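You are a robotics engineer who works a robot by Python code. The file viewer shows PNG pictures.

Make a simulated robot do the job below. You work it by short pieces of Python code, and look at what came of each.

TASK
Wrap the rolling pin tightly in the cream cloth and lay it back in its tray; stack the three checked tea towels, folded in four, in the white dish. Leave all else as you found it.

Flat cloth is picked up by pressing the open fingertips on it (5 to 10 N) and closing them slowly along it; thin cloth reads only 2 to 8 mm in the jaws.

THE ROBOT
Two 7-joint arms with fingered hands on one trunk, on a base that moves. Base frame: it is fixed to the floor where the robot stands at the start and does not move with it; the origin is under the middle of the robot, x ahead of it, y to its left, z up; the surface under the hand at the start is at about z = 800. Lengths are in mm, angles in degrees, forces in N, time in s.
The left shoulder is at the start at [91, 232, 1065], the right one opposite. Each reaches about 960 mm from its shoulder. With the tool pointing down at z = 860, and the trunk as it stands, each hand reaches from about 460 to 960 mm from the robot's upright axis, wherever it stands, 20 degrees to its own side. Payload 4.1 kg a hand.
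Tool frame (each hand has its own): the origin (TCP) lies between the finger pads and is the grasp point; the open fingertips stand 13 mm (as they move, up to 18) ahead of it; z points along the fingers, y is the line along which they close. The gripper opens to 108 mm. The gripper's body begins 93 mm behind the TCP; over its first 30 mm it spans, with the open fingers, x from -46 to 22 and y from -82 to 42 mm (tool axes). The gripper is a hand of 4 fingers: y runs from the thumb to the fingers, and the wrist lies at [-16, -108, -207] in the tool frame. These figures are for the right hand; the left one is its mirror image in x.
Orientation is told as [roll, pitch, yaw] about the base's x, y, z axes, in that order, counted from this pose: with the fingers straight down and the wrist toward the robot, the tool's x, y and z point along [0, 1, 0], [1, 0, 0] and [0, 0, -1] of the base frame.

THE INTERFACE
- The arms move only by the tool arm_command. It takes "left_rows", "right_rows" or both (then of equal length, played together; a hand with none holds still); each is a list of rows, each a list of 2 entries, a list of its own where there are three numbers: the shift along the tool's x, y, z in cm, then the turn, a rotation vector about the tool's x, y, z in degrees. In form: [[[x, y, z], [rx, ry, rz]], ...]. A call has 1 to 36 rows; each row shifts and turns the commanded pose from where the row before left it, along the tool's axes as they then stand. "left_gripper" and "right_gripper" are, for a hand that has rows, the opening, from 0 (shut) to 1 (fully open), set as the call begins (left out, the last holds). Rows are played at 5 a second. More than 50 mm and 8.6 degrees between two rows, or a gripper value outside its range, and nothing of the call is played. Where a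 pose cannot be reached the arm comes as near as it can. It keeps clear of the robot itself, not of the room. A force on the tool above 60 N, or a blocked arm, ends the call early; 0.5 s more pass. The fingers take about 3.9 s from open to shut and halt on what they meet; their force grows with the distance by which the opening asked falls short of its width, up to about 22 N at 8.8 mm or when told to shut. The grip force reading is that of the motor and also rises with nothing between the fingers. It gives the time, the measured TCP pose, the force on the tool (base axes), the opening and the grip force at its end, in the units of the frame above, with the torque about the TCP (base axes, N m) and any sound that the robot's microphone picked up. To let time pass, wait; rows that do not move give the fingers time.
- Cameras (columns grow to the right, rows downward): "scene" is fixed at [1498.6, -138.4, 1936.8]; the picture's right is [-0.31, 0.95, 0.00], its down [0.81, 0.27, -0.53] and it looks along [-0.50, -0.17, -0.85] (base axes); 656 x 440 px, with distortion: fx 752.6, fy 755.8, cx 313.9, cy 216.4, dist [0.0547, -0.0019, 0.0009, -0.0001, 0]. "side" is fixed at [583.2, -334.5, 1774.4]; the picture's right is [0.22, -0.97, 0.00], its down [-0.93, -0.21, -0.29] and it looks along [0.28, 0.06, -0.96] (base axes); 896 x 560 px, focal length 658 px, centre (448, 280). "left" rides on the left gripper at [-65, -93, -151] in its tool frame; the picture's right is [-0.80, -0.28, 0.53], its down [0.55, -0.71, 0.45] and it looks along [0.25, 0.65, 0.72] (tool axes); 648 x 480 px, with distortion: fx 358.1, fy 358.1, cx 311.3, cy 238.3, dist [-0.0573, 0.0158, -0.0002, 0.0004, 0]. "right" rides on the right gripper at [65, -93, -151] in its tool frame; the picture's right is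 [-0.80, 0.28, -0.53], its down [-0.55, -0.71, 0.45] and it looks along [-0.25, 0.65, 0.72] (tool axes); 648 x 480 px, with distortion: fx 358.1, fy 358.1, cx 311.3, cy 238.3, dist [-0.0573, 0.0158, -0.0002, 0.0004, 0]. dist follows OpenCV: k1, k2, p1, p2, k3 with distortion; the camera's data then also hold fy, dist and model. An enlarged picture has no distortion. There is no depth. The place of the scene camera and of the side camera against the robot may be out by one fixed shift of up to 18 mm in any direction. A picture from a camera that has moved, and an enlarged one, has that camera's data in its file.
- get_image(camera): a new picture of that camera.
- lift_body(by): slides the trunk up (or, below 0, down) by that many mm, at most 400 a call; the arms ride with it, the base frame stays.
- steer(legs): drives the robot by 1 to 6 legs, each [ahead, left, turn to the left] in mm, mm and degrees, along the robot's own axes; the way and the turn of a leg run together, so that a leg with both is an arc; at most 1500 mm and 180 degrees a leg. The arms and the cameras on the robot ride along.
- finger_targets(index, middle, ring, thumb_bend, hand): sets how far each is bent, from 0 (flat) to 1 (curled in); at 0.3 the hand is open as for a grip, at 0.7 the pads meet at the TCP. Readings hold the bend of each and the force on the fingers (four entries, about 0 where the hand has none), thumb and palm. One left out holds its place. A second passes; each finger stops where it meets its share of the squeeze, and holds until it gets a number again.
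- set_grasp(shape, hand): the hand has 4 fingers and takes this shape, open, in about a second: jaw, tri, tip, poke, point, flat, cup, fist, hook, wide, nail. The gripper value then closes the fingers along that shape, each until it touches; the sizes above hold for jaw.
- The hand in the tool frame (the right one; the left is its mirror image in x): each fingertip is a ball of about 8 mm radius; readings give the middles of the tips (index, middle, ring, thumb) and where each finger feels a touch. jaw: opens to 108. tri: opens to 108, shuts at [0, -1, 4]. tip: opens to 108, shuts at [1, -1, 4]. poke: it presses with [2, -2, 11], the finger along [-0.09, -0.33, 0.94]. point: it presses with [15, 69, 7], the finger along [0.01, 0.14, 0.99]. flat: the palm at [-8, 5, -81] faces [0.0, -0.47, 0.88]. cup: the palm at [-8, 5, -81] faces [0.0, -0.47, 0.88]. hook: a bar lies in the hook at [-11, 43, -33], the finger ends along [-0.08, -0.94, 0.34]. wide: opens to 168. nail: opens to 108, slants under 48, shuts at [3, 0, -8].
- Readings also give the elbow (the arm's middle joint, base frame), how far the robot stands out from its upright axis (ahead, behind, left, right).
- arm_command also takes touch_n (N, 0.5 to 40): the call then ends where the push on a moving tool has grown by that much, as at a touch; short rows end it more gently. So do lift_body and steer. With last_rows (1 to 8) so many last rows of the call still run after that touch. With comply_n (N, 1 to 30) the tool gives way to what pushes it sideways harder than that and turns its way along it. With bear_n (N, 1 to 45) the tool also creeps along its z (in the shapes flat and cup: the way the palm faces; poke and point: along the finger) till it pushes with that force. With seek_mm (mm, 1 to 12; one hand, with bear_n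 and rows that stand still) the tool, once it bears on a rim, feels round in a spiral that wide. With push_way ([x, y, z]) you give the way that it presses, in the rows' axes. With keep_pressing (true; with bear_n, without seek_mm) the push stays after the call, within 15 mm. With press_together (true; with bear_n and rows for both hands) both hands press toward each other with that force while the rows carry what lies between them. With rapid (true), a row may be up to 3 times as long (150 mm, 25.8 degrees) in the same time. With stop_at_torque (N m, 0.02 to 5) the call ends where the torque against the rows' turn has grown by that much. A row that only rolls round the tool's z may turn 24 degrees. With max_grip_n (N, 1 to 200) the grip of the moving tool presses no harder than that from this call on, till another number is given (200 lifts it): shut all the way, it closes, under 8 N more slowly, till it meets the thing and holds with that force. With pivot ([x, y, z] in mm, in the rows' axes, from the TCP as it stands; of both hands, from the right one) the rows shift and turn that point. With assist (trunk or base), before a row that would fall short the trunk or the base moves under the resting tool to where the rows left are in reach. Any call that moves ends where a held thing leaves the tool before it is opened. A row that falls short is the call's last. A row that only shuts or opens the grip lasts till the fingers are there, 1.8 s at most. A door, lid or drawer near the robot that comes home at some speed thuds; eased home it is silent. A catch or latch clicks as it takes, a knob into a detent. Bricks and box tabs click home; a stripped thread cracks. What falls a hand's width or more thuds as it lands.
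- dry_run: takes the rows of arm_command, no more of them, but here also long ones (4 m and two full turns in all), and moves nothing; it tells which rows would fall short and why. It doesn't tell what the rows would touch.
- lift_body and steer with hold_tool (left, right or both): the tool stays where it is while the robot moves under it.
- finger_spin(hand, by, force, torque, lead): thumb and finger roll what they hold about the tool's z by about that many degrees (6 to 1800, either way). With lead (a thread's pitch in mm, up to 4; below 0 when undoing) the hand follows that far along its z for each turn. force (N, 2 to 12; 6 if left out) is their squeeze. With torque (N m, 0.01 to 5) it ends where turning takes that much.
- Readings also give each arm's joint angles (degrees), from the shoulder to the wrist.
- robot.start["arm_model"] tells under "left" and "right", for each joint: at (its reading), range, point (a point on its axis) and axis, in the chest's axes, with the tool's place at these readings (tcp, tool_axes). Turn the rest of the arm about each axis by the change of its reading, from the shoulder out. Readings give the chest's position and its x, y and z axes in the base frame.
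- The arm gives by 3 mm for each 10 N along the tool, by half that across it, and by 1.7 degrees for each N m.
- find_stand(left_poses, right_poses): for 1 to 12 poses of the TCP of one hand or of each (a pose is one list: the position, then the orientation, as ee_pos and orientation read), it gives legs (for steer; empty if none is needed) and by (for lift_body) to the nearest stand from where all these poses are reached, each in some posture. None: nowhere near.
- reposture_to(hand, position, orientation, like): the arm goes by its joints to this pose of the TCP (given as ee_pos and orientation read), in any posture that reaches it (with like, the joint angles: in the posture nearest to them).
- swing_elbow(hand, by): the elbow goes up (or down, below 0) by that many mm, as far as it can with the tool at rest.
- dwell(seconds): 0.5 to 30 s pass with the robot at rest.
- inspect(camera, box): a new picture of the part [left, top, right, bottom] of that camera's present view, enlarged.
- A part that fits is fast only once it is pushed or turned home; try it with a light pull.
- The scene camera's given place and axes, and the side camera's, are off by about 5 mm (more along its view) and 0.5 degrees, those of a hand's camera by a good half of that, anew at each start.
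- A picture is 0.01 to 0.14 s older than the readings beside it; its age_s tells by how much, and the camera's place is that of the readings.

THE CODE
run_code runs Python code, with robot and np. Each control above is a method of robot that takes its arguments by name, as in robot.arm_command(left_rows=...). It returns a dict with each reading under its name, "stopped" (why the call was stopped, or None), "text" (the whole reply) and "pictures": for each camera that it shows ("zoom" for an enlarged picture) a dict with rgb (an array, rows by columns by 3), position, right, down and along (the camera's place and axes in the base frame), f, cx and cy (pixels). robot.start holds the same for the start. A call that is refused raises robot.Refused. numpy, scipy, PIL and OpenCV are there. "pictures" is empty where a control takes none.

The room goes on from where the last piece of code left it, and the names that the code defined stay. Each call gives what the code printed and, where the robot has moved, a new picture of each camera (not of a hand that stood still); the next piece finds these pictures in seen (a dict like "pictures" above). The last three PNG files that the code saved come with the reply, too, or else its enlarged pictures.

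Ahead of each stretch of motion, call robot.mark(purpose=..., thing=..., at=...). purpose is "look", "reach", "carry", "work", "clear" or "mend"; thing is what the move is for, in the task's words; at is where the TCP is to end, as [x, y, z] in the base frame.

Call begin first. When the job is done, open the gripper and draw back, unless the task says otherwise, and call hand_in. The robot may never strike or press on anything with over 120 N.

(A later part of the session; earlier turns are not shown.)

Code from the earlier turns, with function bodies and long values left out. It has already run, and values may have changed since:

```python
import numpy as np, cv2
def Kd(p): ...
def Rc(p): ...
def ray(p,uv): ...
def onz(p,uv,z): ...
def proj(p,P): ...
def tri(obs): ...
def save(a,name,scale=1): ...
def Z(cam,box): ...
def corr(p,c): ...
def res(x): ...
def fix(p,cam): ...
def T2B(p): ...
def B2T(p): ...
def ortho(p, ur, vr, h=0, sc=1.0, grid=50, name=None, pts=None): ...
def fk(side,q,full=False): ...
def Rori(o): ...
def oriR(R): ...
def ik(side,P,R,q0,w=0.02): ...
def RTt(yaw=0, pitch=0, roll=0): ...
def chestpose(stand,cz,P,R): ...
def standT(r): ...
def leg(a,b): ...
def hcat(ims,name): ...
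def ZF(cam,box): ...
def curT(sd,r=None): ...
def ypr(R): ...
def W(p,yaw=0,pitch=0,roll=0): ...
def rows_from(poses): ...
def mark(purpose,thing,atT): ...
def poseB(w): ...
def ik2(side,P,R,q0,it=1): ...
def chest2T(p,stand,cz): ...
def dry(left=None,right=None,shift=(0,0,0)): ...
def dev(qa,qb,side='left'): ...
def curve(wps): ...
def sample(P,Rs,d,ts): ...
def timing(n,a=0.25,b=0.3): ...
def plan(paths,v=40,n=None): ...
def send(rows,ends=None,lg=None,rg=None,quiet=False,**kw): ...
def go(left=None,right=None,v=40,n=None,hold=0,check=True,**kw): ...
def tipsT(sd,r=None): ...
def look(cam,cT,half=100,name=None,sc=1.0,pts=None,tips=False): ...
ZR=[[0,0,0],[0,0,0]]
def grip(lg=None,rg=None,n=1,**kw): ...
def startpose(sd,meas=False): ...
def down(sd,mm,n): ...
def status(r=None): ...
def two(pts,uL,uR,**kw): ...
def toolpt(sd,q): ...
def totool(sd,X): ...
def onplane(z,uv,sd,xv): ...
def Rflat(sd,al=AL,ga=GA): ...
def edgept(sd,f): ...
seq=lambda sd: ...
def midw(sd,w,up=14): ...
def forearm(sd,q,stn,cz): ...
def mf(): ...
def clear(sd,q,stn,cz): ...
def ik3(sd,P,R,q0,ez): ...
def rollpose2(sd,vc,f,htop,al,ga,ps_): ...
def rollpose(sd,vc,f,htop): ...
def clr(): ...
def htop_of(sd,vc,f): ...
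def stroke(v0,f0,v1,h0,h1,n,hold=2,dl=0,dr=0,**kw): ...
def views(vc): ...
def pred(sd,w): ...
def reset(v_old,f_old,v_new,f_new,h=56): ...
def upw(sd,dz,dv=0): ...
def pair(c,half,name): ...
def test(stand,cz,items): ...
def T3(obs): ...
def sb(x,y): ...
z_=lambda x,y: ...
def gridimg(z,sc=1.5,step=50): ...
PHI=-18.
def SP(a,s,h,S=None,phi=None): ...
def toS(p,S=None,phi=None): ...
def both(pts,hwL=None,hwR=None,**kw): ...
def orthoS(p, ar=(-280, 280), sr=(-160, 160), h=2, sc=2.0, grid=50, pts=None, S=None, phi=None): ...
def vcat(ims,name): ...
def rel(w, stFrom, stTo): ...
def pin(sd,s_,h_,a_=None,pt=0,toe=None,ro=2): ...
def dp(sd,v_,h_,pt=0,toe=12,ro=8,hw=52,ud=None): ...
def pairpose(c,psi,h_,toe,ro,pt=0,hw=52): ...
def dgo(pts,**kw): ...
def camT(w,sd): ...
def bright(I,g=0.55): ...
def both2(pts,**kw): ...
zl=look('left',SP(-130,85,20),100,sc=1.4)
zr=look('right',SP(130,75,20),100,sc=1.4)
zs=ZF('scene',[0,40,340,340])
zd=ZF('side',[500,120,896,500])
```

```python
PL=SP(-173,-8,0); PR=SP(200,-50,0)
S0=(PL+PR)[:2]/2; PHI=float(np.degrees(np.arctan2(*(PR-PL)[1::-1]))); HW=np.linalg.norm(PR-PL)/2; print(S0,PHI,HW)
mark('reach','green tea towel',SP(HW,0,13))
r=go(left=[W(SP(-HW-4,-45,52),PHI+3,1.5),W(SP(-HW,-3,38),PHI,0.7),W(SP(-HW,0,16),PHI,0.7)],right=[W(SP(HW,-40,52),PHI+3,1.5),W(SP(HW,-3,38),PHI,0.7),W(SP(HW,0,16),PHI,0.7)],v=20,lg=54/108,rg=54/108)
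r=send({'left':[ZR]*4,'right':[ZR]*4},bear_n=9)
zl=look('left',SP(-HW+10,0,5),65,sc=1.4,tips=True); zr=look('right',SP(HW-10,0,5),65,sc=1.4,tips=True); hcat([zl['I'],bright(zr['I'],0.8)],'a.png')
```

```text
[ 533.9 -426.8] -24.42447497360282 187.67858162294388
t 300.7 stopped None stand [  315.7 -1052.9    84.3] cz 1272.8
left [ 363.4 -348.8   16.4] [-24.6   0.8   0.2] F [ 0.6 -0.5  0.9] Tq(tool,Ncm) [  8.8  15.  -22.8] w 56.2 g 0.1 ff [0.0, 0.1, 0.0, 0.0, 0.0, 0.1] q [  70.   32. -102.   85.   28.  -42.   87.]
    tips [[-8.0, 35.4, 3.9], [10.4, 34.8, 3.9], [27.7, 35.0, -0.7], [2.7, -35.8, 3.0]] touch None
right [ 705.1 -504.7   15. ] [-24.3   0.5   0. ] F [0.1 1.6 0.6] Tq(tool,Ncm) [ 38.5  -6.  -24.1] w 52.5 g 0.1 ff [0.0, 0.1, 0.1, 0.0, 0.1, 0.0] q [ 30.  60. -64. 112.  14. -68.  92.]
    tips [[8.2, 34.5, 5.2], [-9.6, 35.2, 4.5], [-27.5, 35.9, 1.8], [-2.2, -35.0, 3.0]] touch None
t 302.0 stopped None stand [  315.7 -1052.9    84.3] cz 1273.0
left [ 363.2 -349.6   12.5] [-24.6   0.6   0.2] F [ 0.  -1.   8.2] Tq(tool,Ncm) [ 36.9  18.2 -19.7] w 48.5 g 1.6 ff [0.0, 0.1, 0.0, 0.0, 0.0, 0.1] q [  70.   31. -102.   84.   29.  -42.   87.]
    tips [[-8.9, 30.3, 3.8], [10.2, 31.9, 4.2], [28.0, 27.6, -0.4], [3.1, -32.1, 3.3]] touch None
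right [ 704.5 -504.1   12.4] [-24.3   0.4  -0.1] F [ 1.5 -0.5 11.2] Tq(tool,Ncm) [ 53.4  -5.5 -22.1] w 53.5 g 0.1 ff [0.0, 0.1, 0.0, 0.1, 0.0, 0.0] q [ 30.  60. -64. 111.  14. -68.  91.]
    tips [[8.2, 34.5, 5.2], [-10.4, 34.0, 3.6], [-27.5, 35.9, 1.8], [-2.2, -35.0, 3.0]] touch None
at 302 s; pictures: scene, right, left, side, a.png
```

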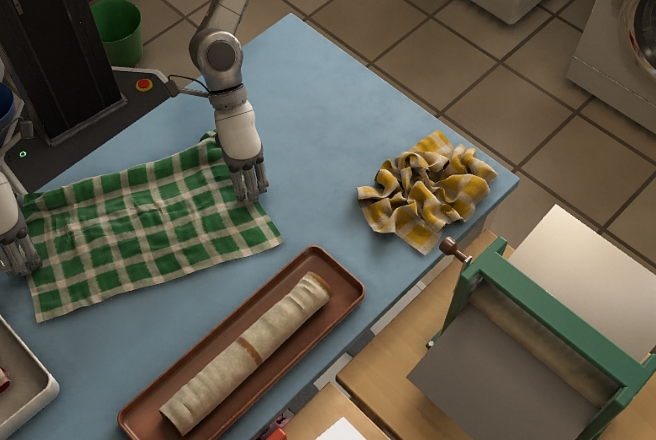

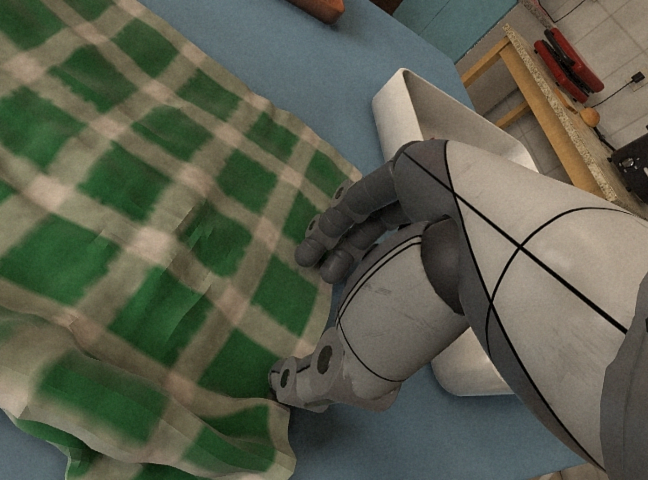

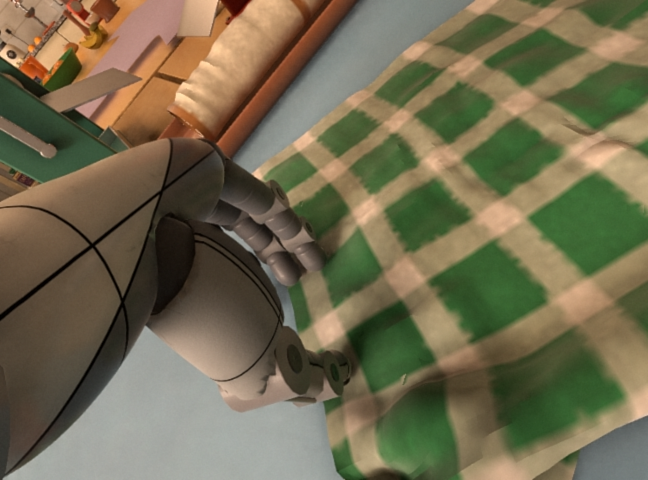

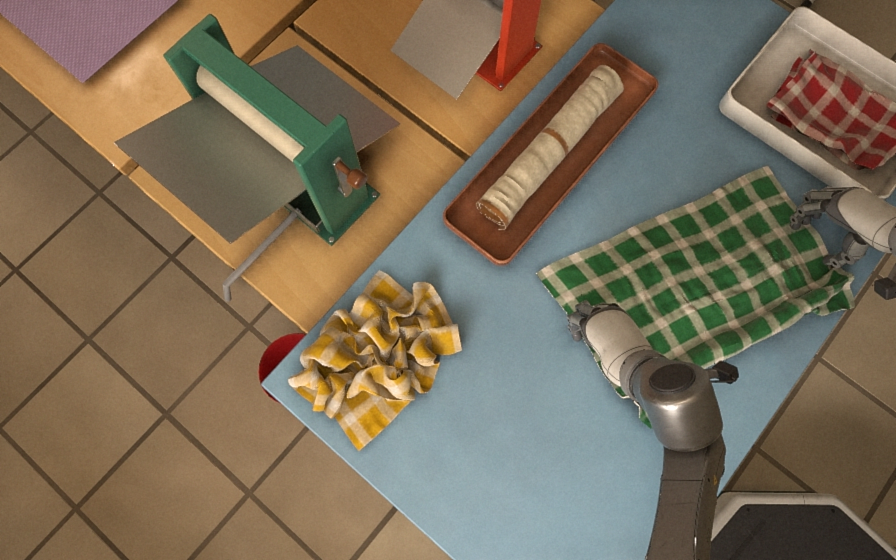

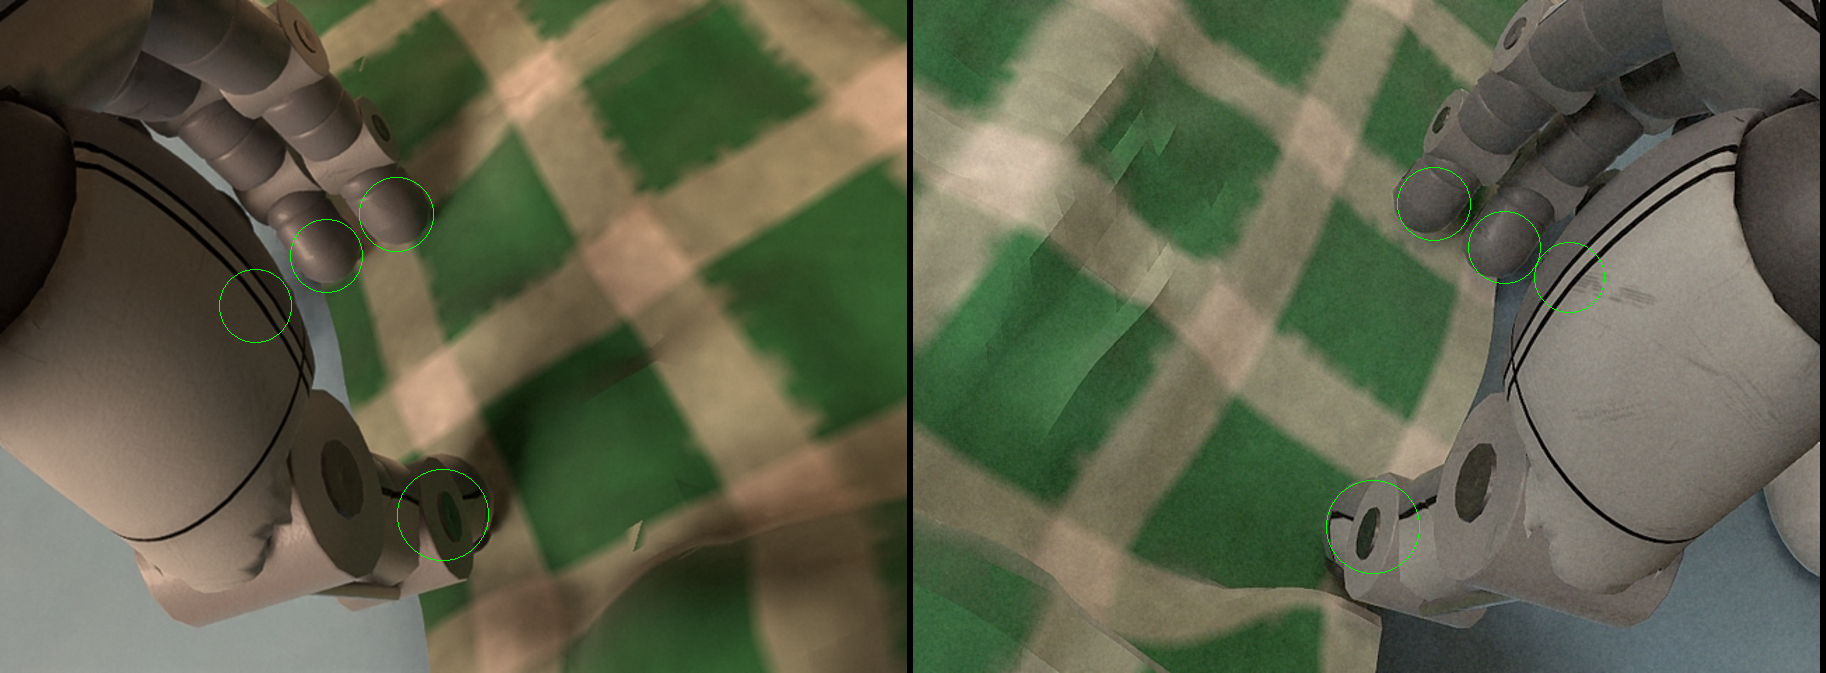

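```python
def tiltrows(sd,pts):
    p,R=curT(sd); y_=ypr(R); return rows_from([(p,R)]+[W(p,y_[0],q,y_[2]) for q in pts])
r=send({'left':tiltrows('left',[-0.3,-0.3,0,0.4,1,1.6,2.2]),'right':tiltrows('right',[0.1,0.1,0.3,0.6,1.1,1.7,2.2])},lg=0.15,rg=0.15,bear_n=10)
zl=look('left',SP(-HW+10,0,5),65,sc=1.4); zr=look('right',SP(HW-10,0,5),65,sc=1.4); hcat([zl['I'],bright(zr['I'],0.8)],'a.png')
zs=ZF('scene',[0,40,340,340]); orthoS(zs,sr=(-160,170),h=4).save('b.png')
```

```text
t 303.9 stopped None stand [  315.7 -1052.8    84.3] cz 1273.0
left [ 363.8 -348.1   10.9] [-24.5   2.7   0.1] F [ 0.4  2.  12.1] Tq(tool,Ncm) [ -5.2  24.7 -13.9] w 13.5 g 2.1 ff [0.1, 0.0, 0.0, 0.0, 0.1, 0.0] q [  68.   32. -101.   84.   24.  -42.   88.]
    tips [[-8.6, 10.5, 3.5], [10.3, 12.2, 3.3], [27.1, 10.1, 0.6], [-1.5, -7.0, -0.5]] touch None
right [ 704.7 -503.6   10.8] [-24.6   2.4   0.1] F [0.9 1.3 8.2] Tq(tool,Ncm) [25.6  6.5 -2.7] w 12.2 g 2.1 ff [0.0, 0.0, 0.1, 0.0, 0.0, 0.1] q [ 29.  59. -64. 111.  10. -68.  93.]
    tips [[8.0, 9.1, 2.5], [-9.6, 10.6, 2.8], [-27.5, 7.8, -0.1], [1.1, -7.9, 0.4]] touch None
at 304 s; pictures: scene, right, left, side, a.png, b.png
```

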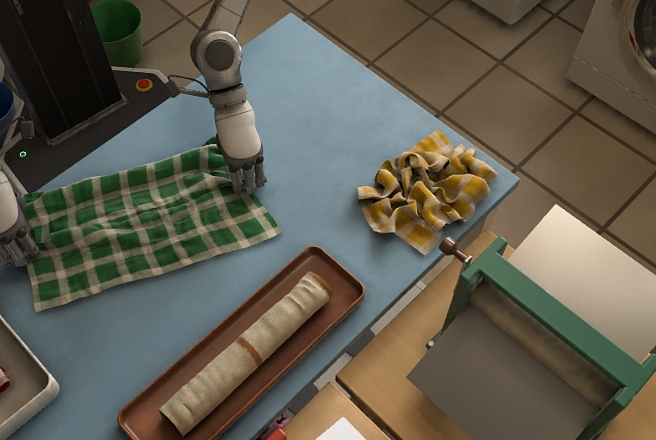

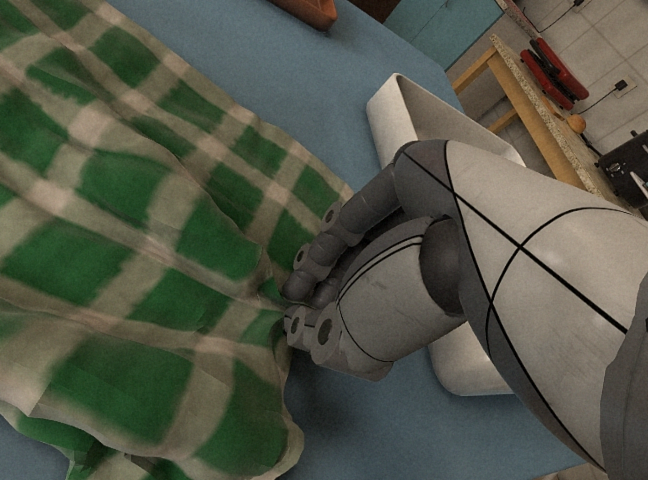

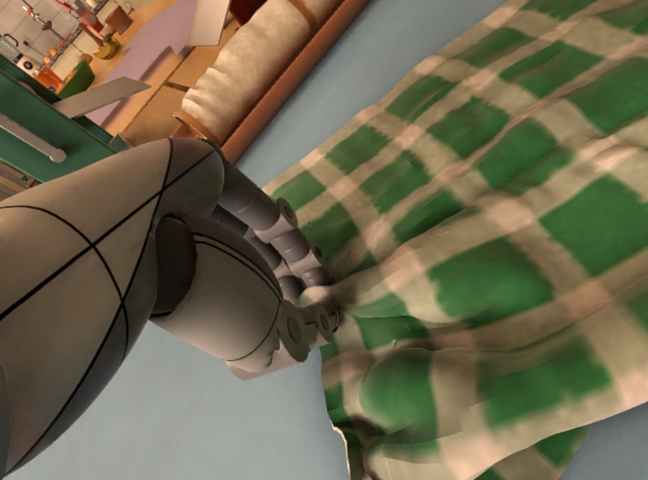

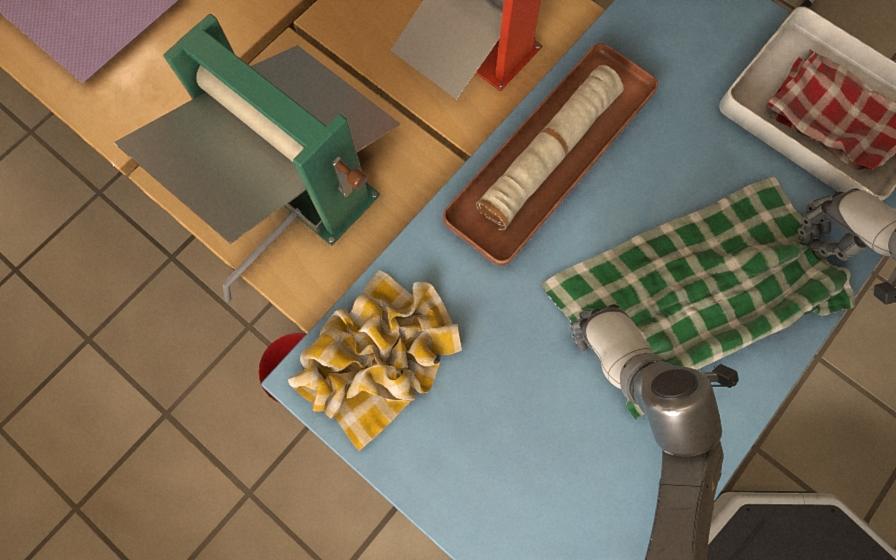

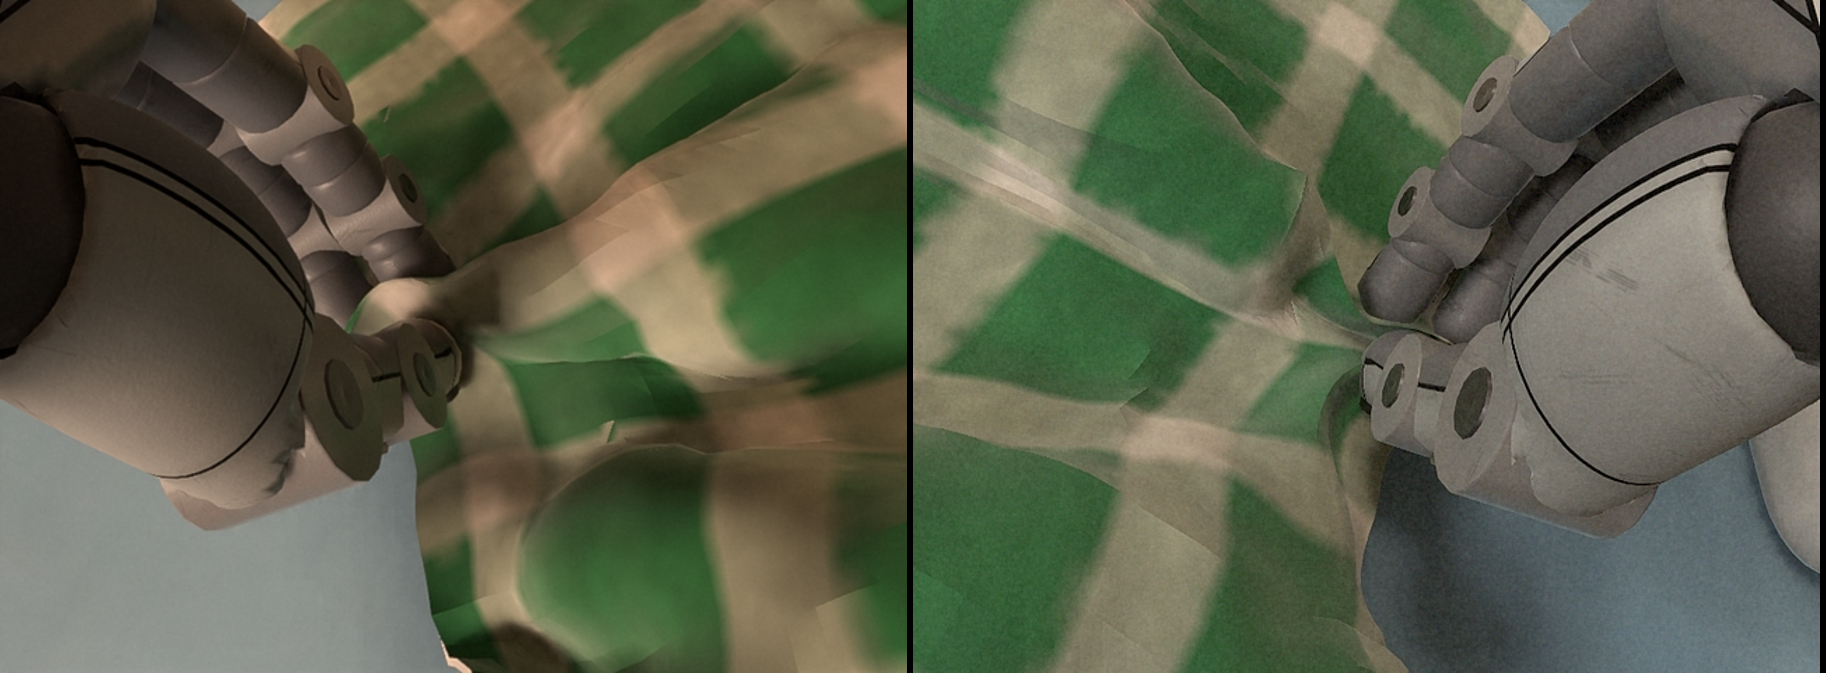

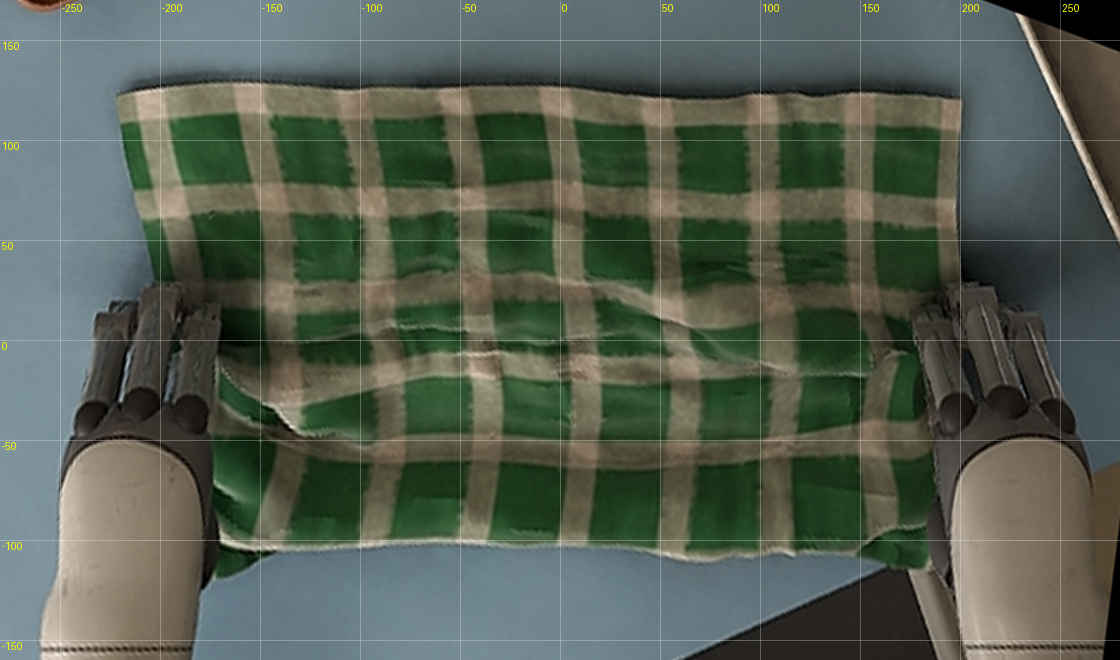

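```python
r=send({'left':[ZR]*3,'right':[ZR]*3},lg=0,rg=0,bear_n=10)
mark('work','green tea towel',SP(HW-22,0,195))
def both3(pts,**kw):  # (s,h,pitch,shift,extra half spread)
    return go(left=[W(SP(-HW-x+sh,s_,h_),PHI,pt) for s_,h_,pt,sh,x in pts],right=[W(SP(HW+x+sh,s_,h_),PHI,pt) for s_,h_,pt,sh,x in pts],**kw)
r=both3([(0,40,2,0,0),(0,120,2,-8,2),(0,198,2,-24,3)],v=20,hold=2)
zs=ZF('scene',[0,60,300,300]); gridimg(zs,1.6).save('b.png')
zl=look('left',SP(-150,0,120),130,sc=1.4); zr=look('right',SP(100,0,120),130,sc=1.4); hcat([zl['I'],bright(zr['I'],0.8)],'a.png')
```

```text
t 305.3 stopped None stand [  315.7 -1052.9    84.3] cz 1273.0
left [ 364.5 -348.8   11. ] [-24.7   2.6   0.1] F [ 1.7 -0.4 10.5] Tq(tool,Ncm) [ 5.6  6.2 -8.7] w 8.8 g 21.8 ff [0.0, 0.1, 0.1, 0.0, 0.0, 0.1] q [  68.   32. -101.   84.   25.  -42.   88.]
    tips [[-8.2, 10.5, 2.6], [9.4, 10.3, 3.5], [27.5, 6.9, -0.1], [-2.2, -6.6, 1.5]] touch None
right [ 705.5 -503.6   11. ] [-24.6   2.6   0.2] F [ 1.5  1.2 10.7] Tq(tool,Ncm) [22.5 10.1  4.5] w 3.8 g 21.8 ff [0.1, 0.1, 0.0, 0.0, 0.0, 0.1] q [ 29.  59. -64. 111.  10. -67.  93.]
    tips [[11.0, 6.0, 4.1], [-10.7, 7.0, 3.3], [-27.3, 2.6, -1.1], [2.0, -5.4, 1.3]] touch None
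t 308.8 stopped None stand [  315.7 -1052.9    84.3] cz 1273.2
left [ 337.6 -337.7  192. ] [-24.2   1.7   0.3] F [ 2.1 -1.1 -1.3] Tq(tool,Ncm) [-16.3  41.2 -13.9] w 0.0 g 22.0 ff [0.0, 0.0, 0.0, 0.0, 0.0, 0.0] q [ 85.  45. -99. 102.  44. -49.  81.]
    tips [[-10.0, 8.0, 4.7], [9.2, 6.8, 4.1], [26.6, 1.1, 0.1], [-1.8, -2.8, 0.9]] touch None
right [ 684.8 -495.8  192.2] [-24.3   1.6   0. ] F [0.4 1.8 0. ] Tq(tool,Ncm) [39.2  0.5 12. ] w 0.0 g 22.2 ff [0.1, 0.0, 0.0, 0.1, 0.0, 0.0] q [ 42.  69. -56. 130.  32. -84.  89.]
    tips [[10.8, 5.9, 5.2], [-9.6, 5.7, 4.6], [-27.2, 0.6, -0.6], [1.3, -1.9, 0.6]] touch None
at 309 s; pictures: scene, right, left, side, b.png, a.png
```

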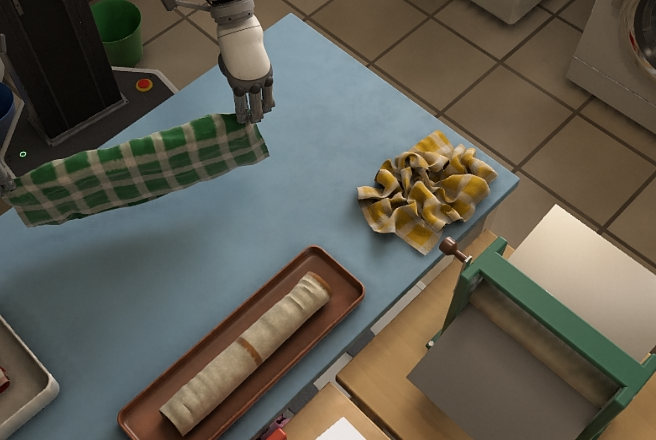

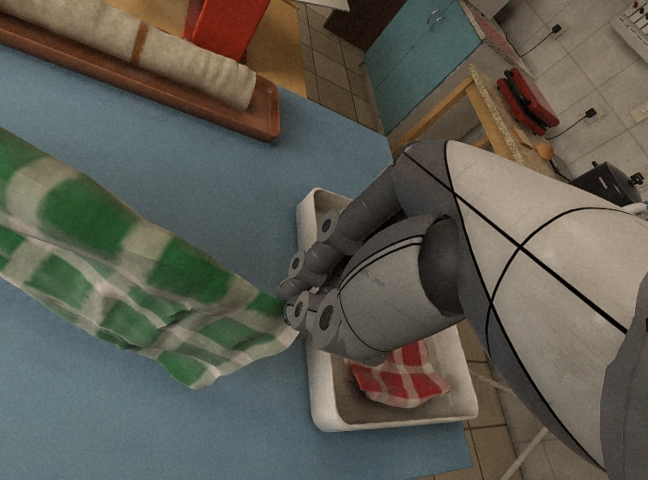

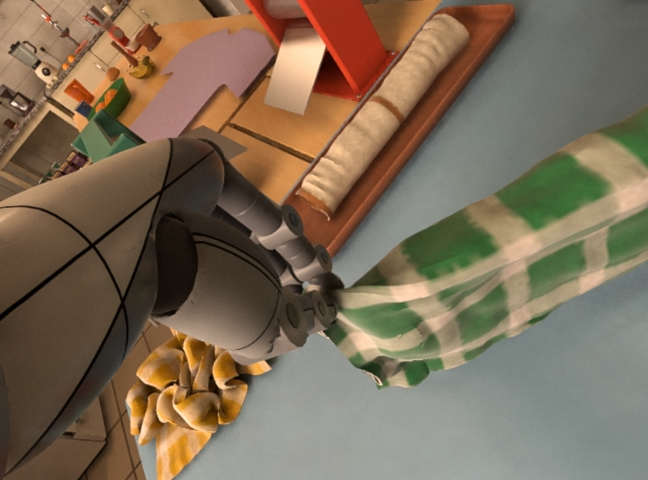

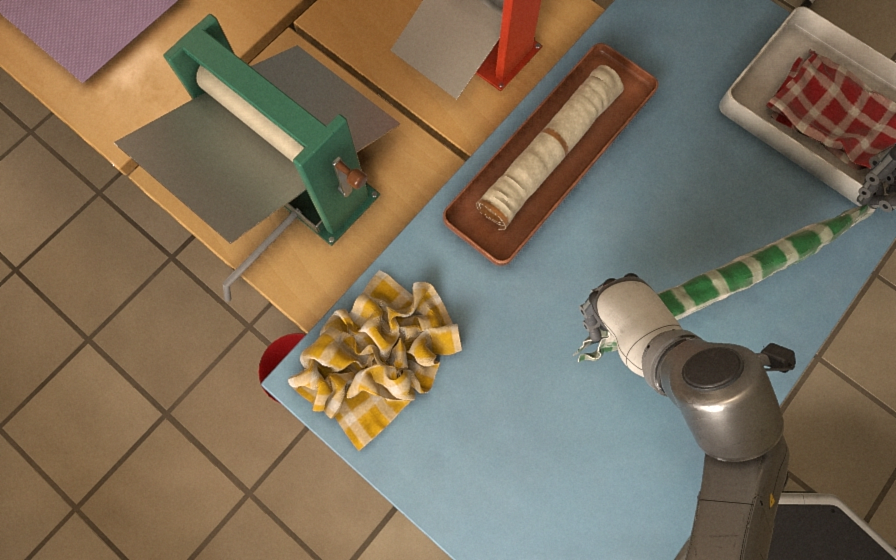

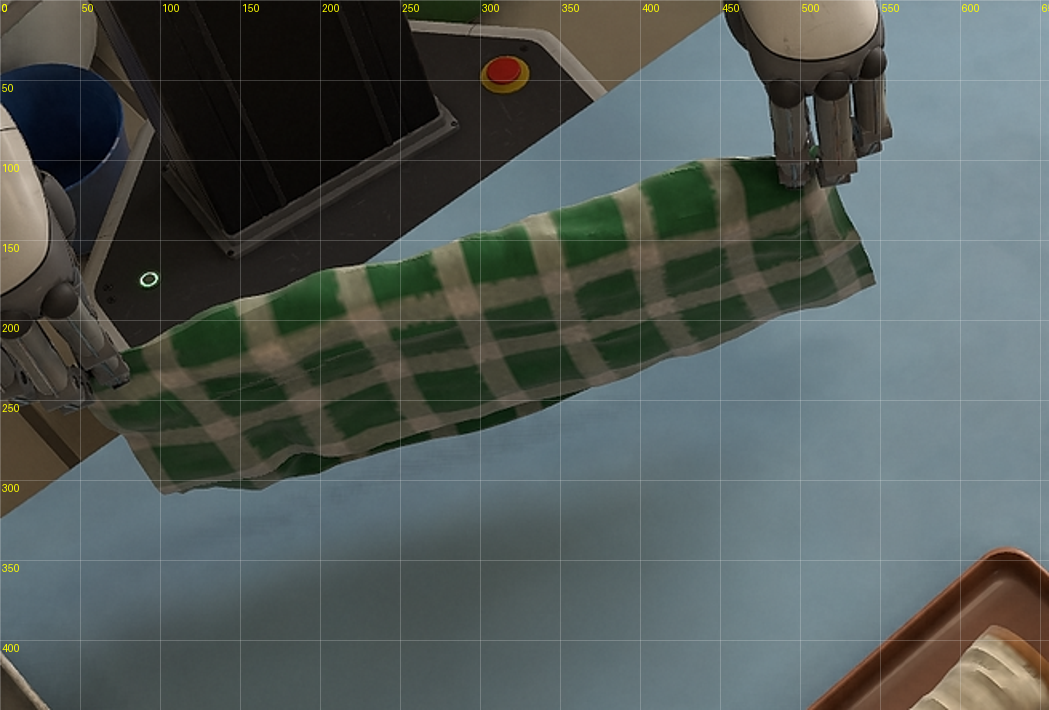

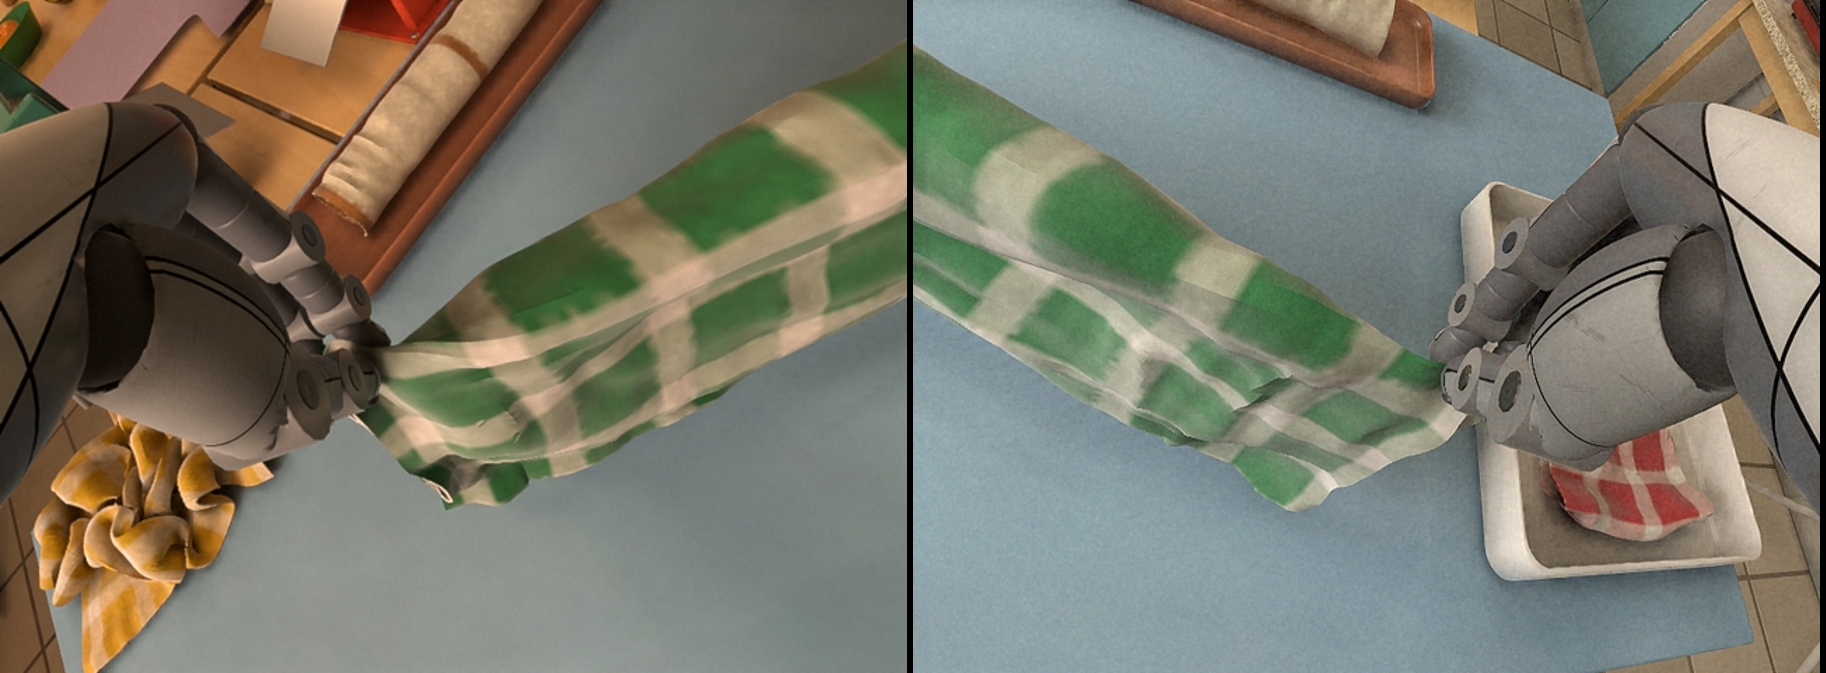

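```python
r=both3([(70,190,6,-24,3),(128,172,10,-24,3),(130,150,10,-24,3),(100,128,10,-24,3),(55,92,9,-24,3),(12,48,7,-24,2),(-2,26,5,-24,1)],v=18,hold=1)
zs=ZF('scene',[0,40,340,340]); zd=ZF('side',[500,120,896,500])
vcat([orthoS(zs,sr=(-70,170),h=6),orthoS(zd,sr=(-70,170),h=6)],'a.png')
```

```text
t 316.5 stopped None stand [  315.7 -1052.9    84.3] cz 1272.9
left [ 340.5 -340.9   26.4] [-24.5   5.5  -0.2] F [ 0.1 -0.2  1.5] Tq(tool,Ncm) [ 11.3  27.4 -15.5] w 0.0 g 21.7 ff [0.0, 0.0, 0.1, 0.0, 0.1, 0.0] q [ 66.  36. -98.  87.  20. -42.  88.]
    tips [[-10.0, 8.0, 4.7], [9.2, 6.8, 4.1], [26.6, 1.1, 0.1], [-1.8, -2.8, 0.9]] touch None
right [ 682.9 -496.    25.8] [-24.5   5.3  -0.1] F [0.4 0.4 1.6] Tq(tool,Ncm) [ 29.3   3.  -12.8] w 0.0 g 21.6 ff [0.0, 0.0, 0.1, 0.0, 0.1, 0.1] q [ 29.  57. -64. 113.   7. -72.  93.]
    tips [[8.9, 5.6, 4.9], [-9.6, 5.7, 4.6], [-27.2, 0.6, -0.6], [1.3, -1.9, 0.6]] touch None
at 316 s; pictures: scene, right, left, side, a.png
```

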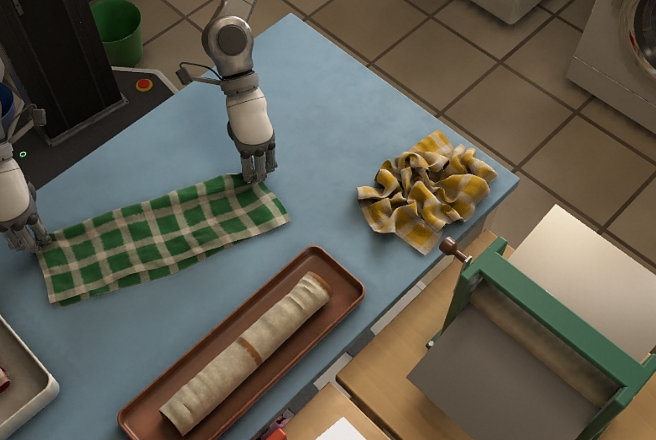

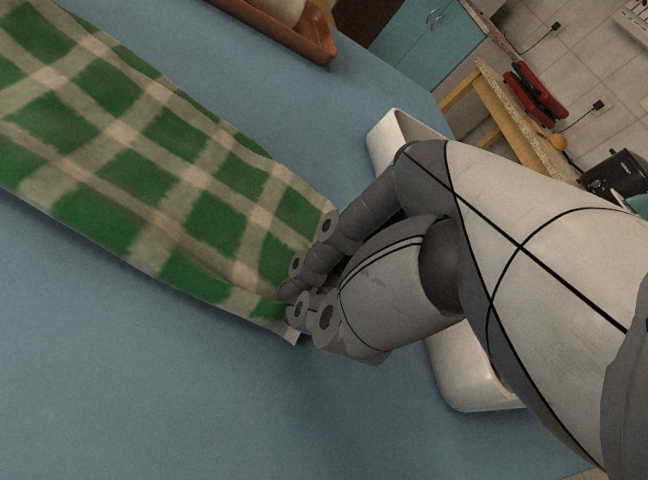

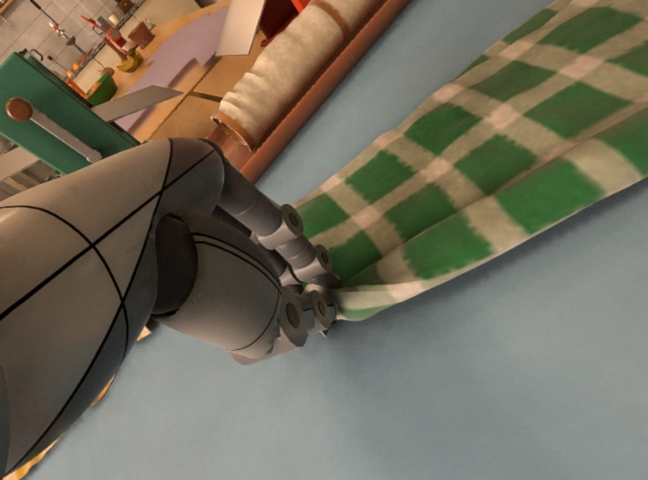

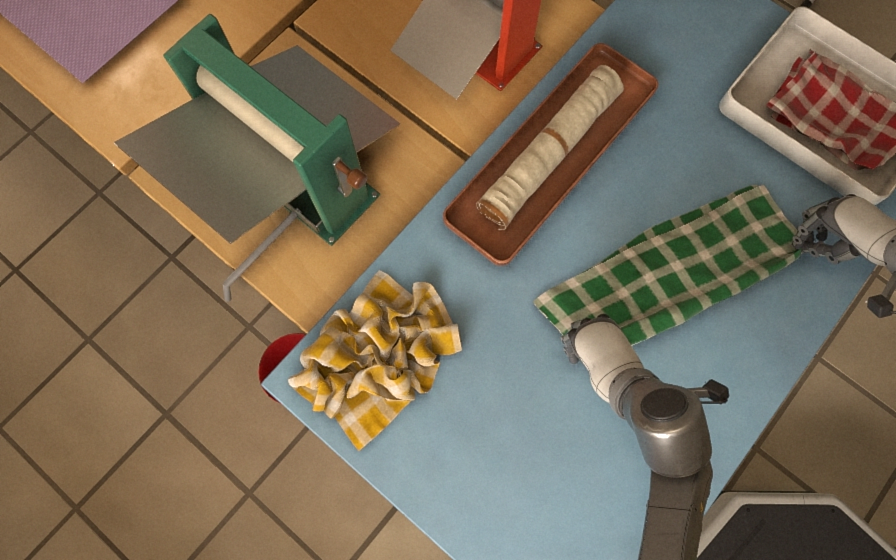

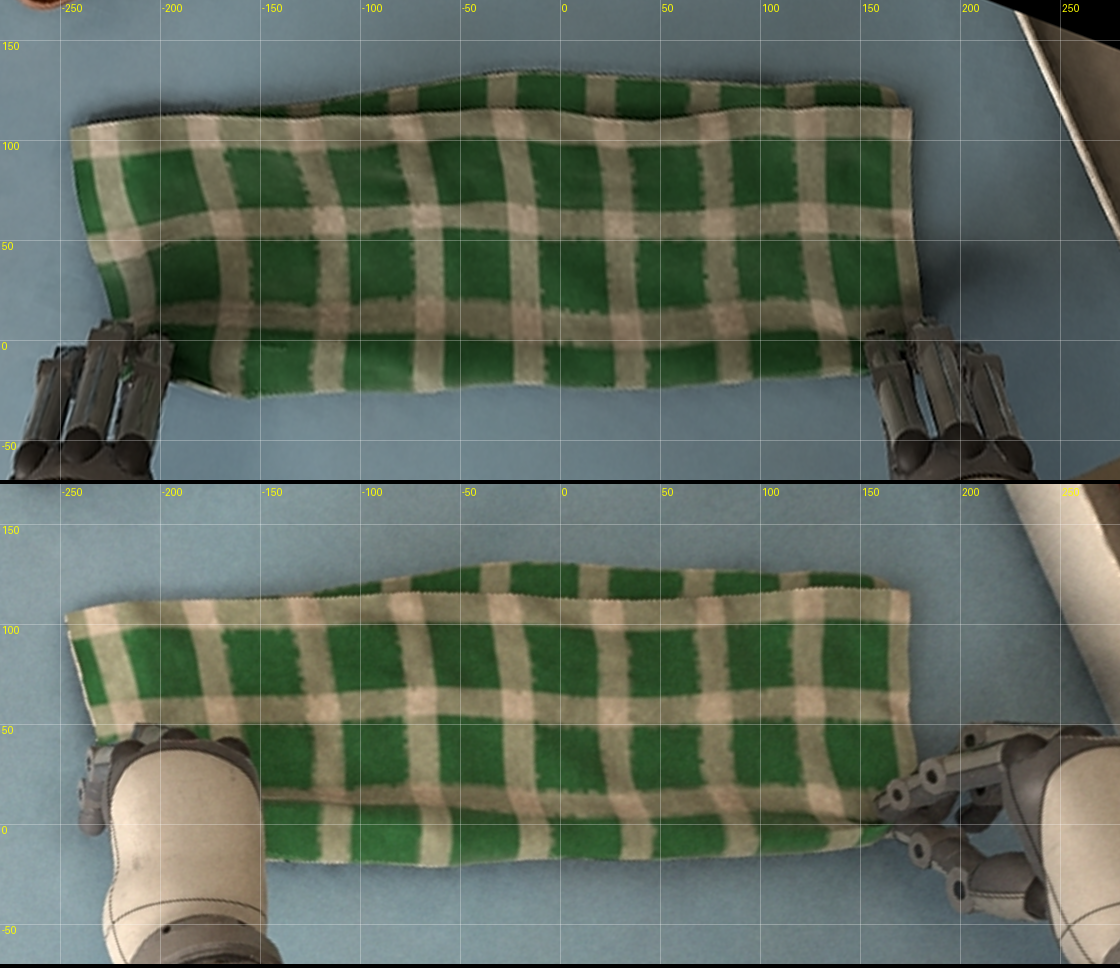

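```python
mark('clear','green tea towel',SP(HW-24,-12,55))
r=both3([(-8,25,4,-24,1),(-13,30,3,-24,1),(-14,52,2,-24,1)],n=7,lg=56/108,rg=56/108)
zs=ZF('scene',[0,40,340,340]); zd=ZF('side',[500,120,896,500])
vcat([orthoS(zs,sr=(-70,170),h=6),orthoS(zd,sr=(-70,170),h=6)],'a.png')
```

```text
t 318.4 stopped None stand [  315.7 -1052.9    84.3] cz 1272.6
left [ 334.1 -351.2   52.3] [-24.4   1.5  -0.1] F [ 1.   0.3 -1.2] Tq(tool,Ncm) [ -7.3  25.2 -10.3] w 55.5 g 0.0 ff [0.0, 0.1, 0.0, 0.1, 0.0, 0.0] q [ 70.  38. -99.  93.  29. -45.  85.]
    tips [[-8.8, 35.5, 4.4], [10.4, 36.4, 4.0], [26.5, 36.3, 1.1], [4.5, -36.8, 2.9]] touch None
right [ 678.5 -507.6   52.8] [-24.2   2.1   0.2] F [0.2 0.5 0.5] Tq(tool,Ncm) [26.8 -9.5  7.8] w 55.5 g 0.2 ff [0.0, 0.0, 0.0, 0.0, 0.0, 0.0] q [ 31.  60. -63. 119.  14. -75.  92.]
    tips [[8.9, 35.9, 4.2], [-10.5, 35.0, 4.3], [-27.4, 35.5, 0.5], [-2.7, -36.1, 3.7]] touch None
at 318 s; pictures: scene, right, left, side, a.png
```

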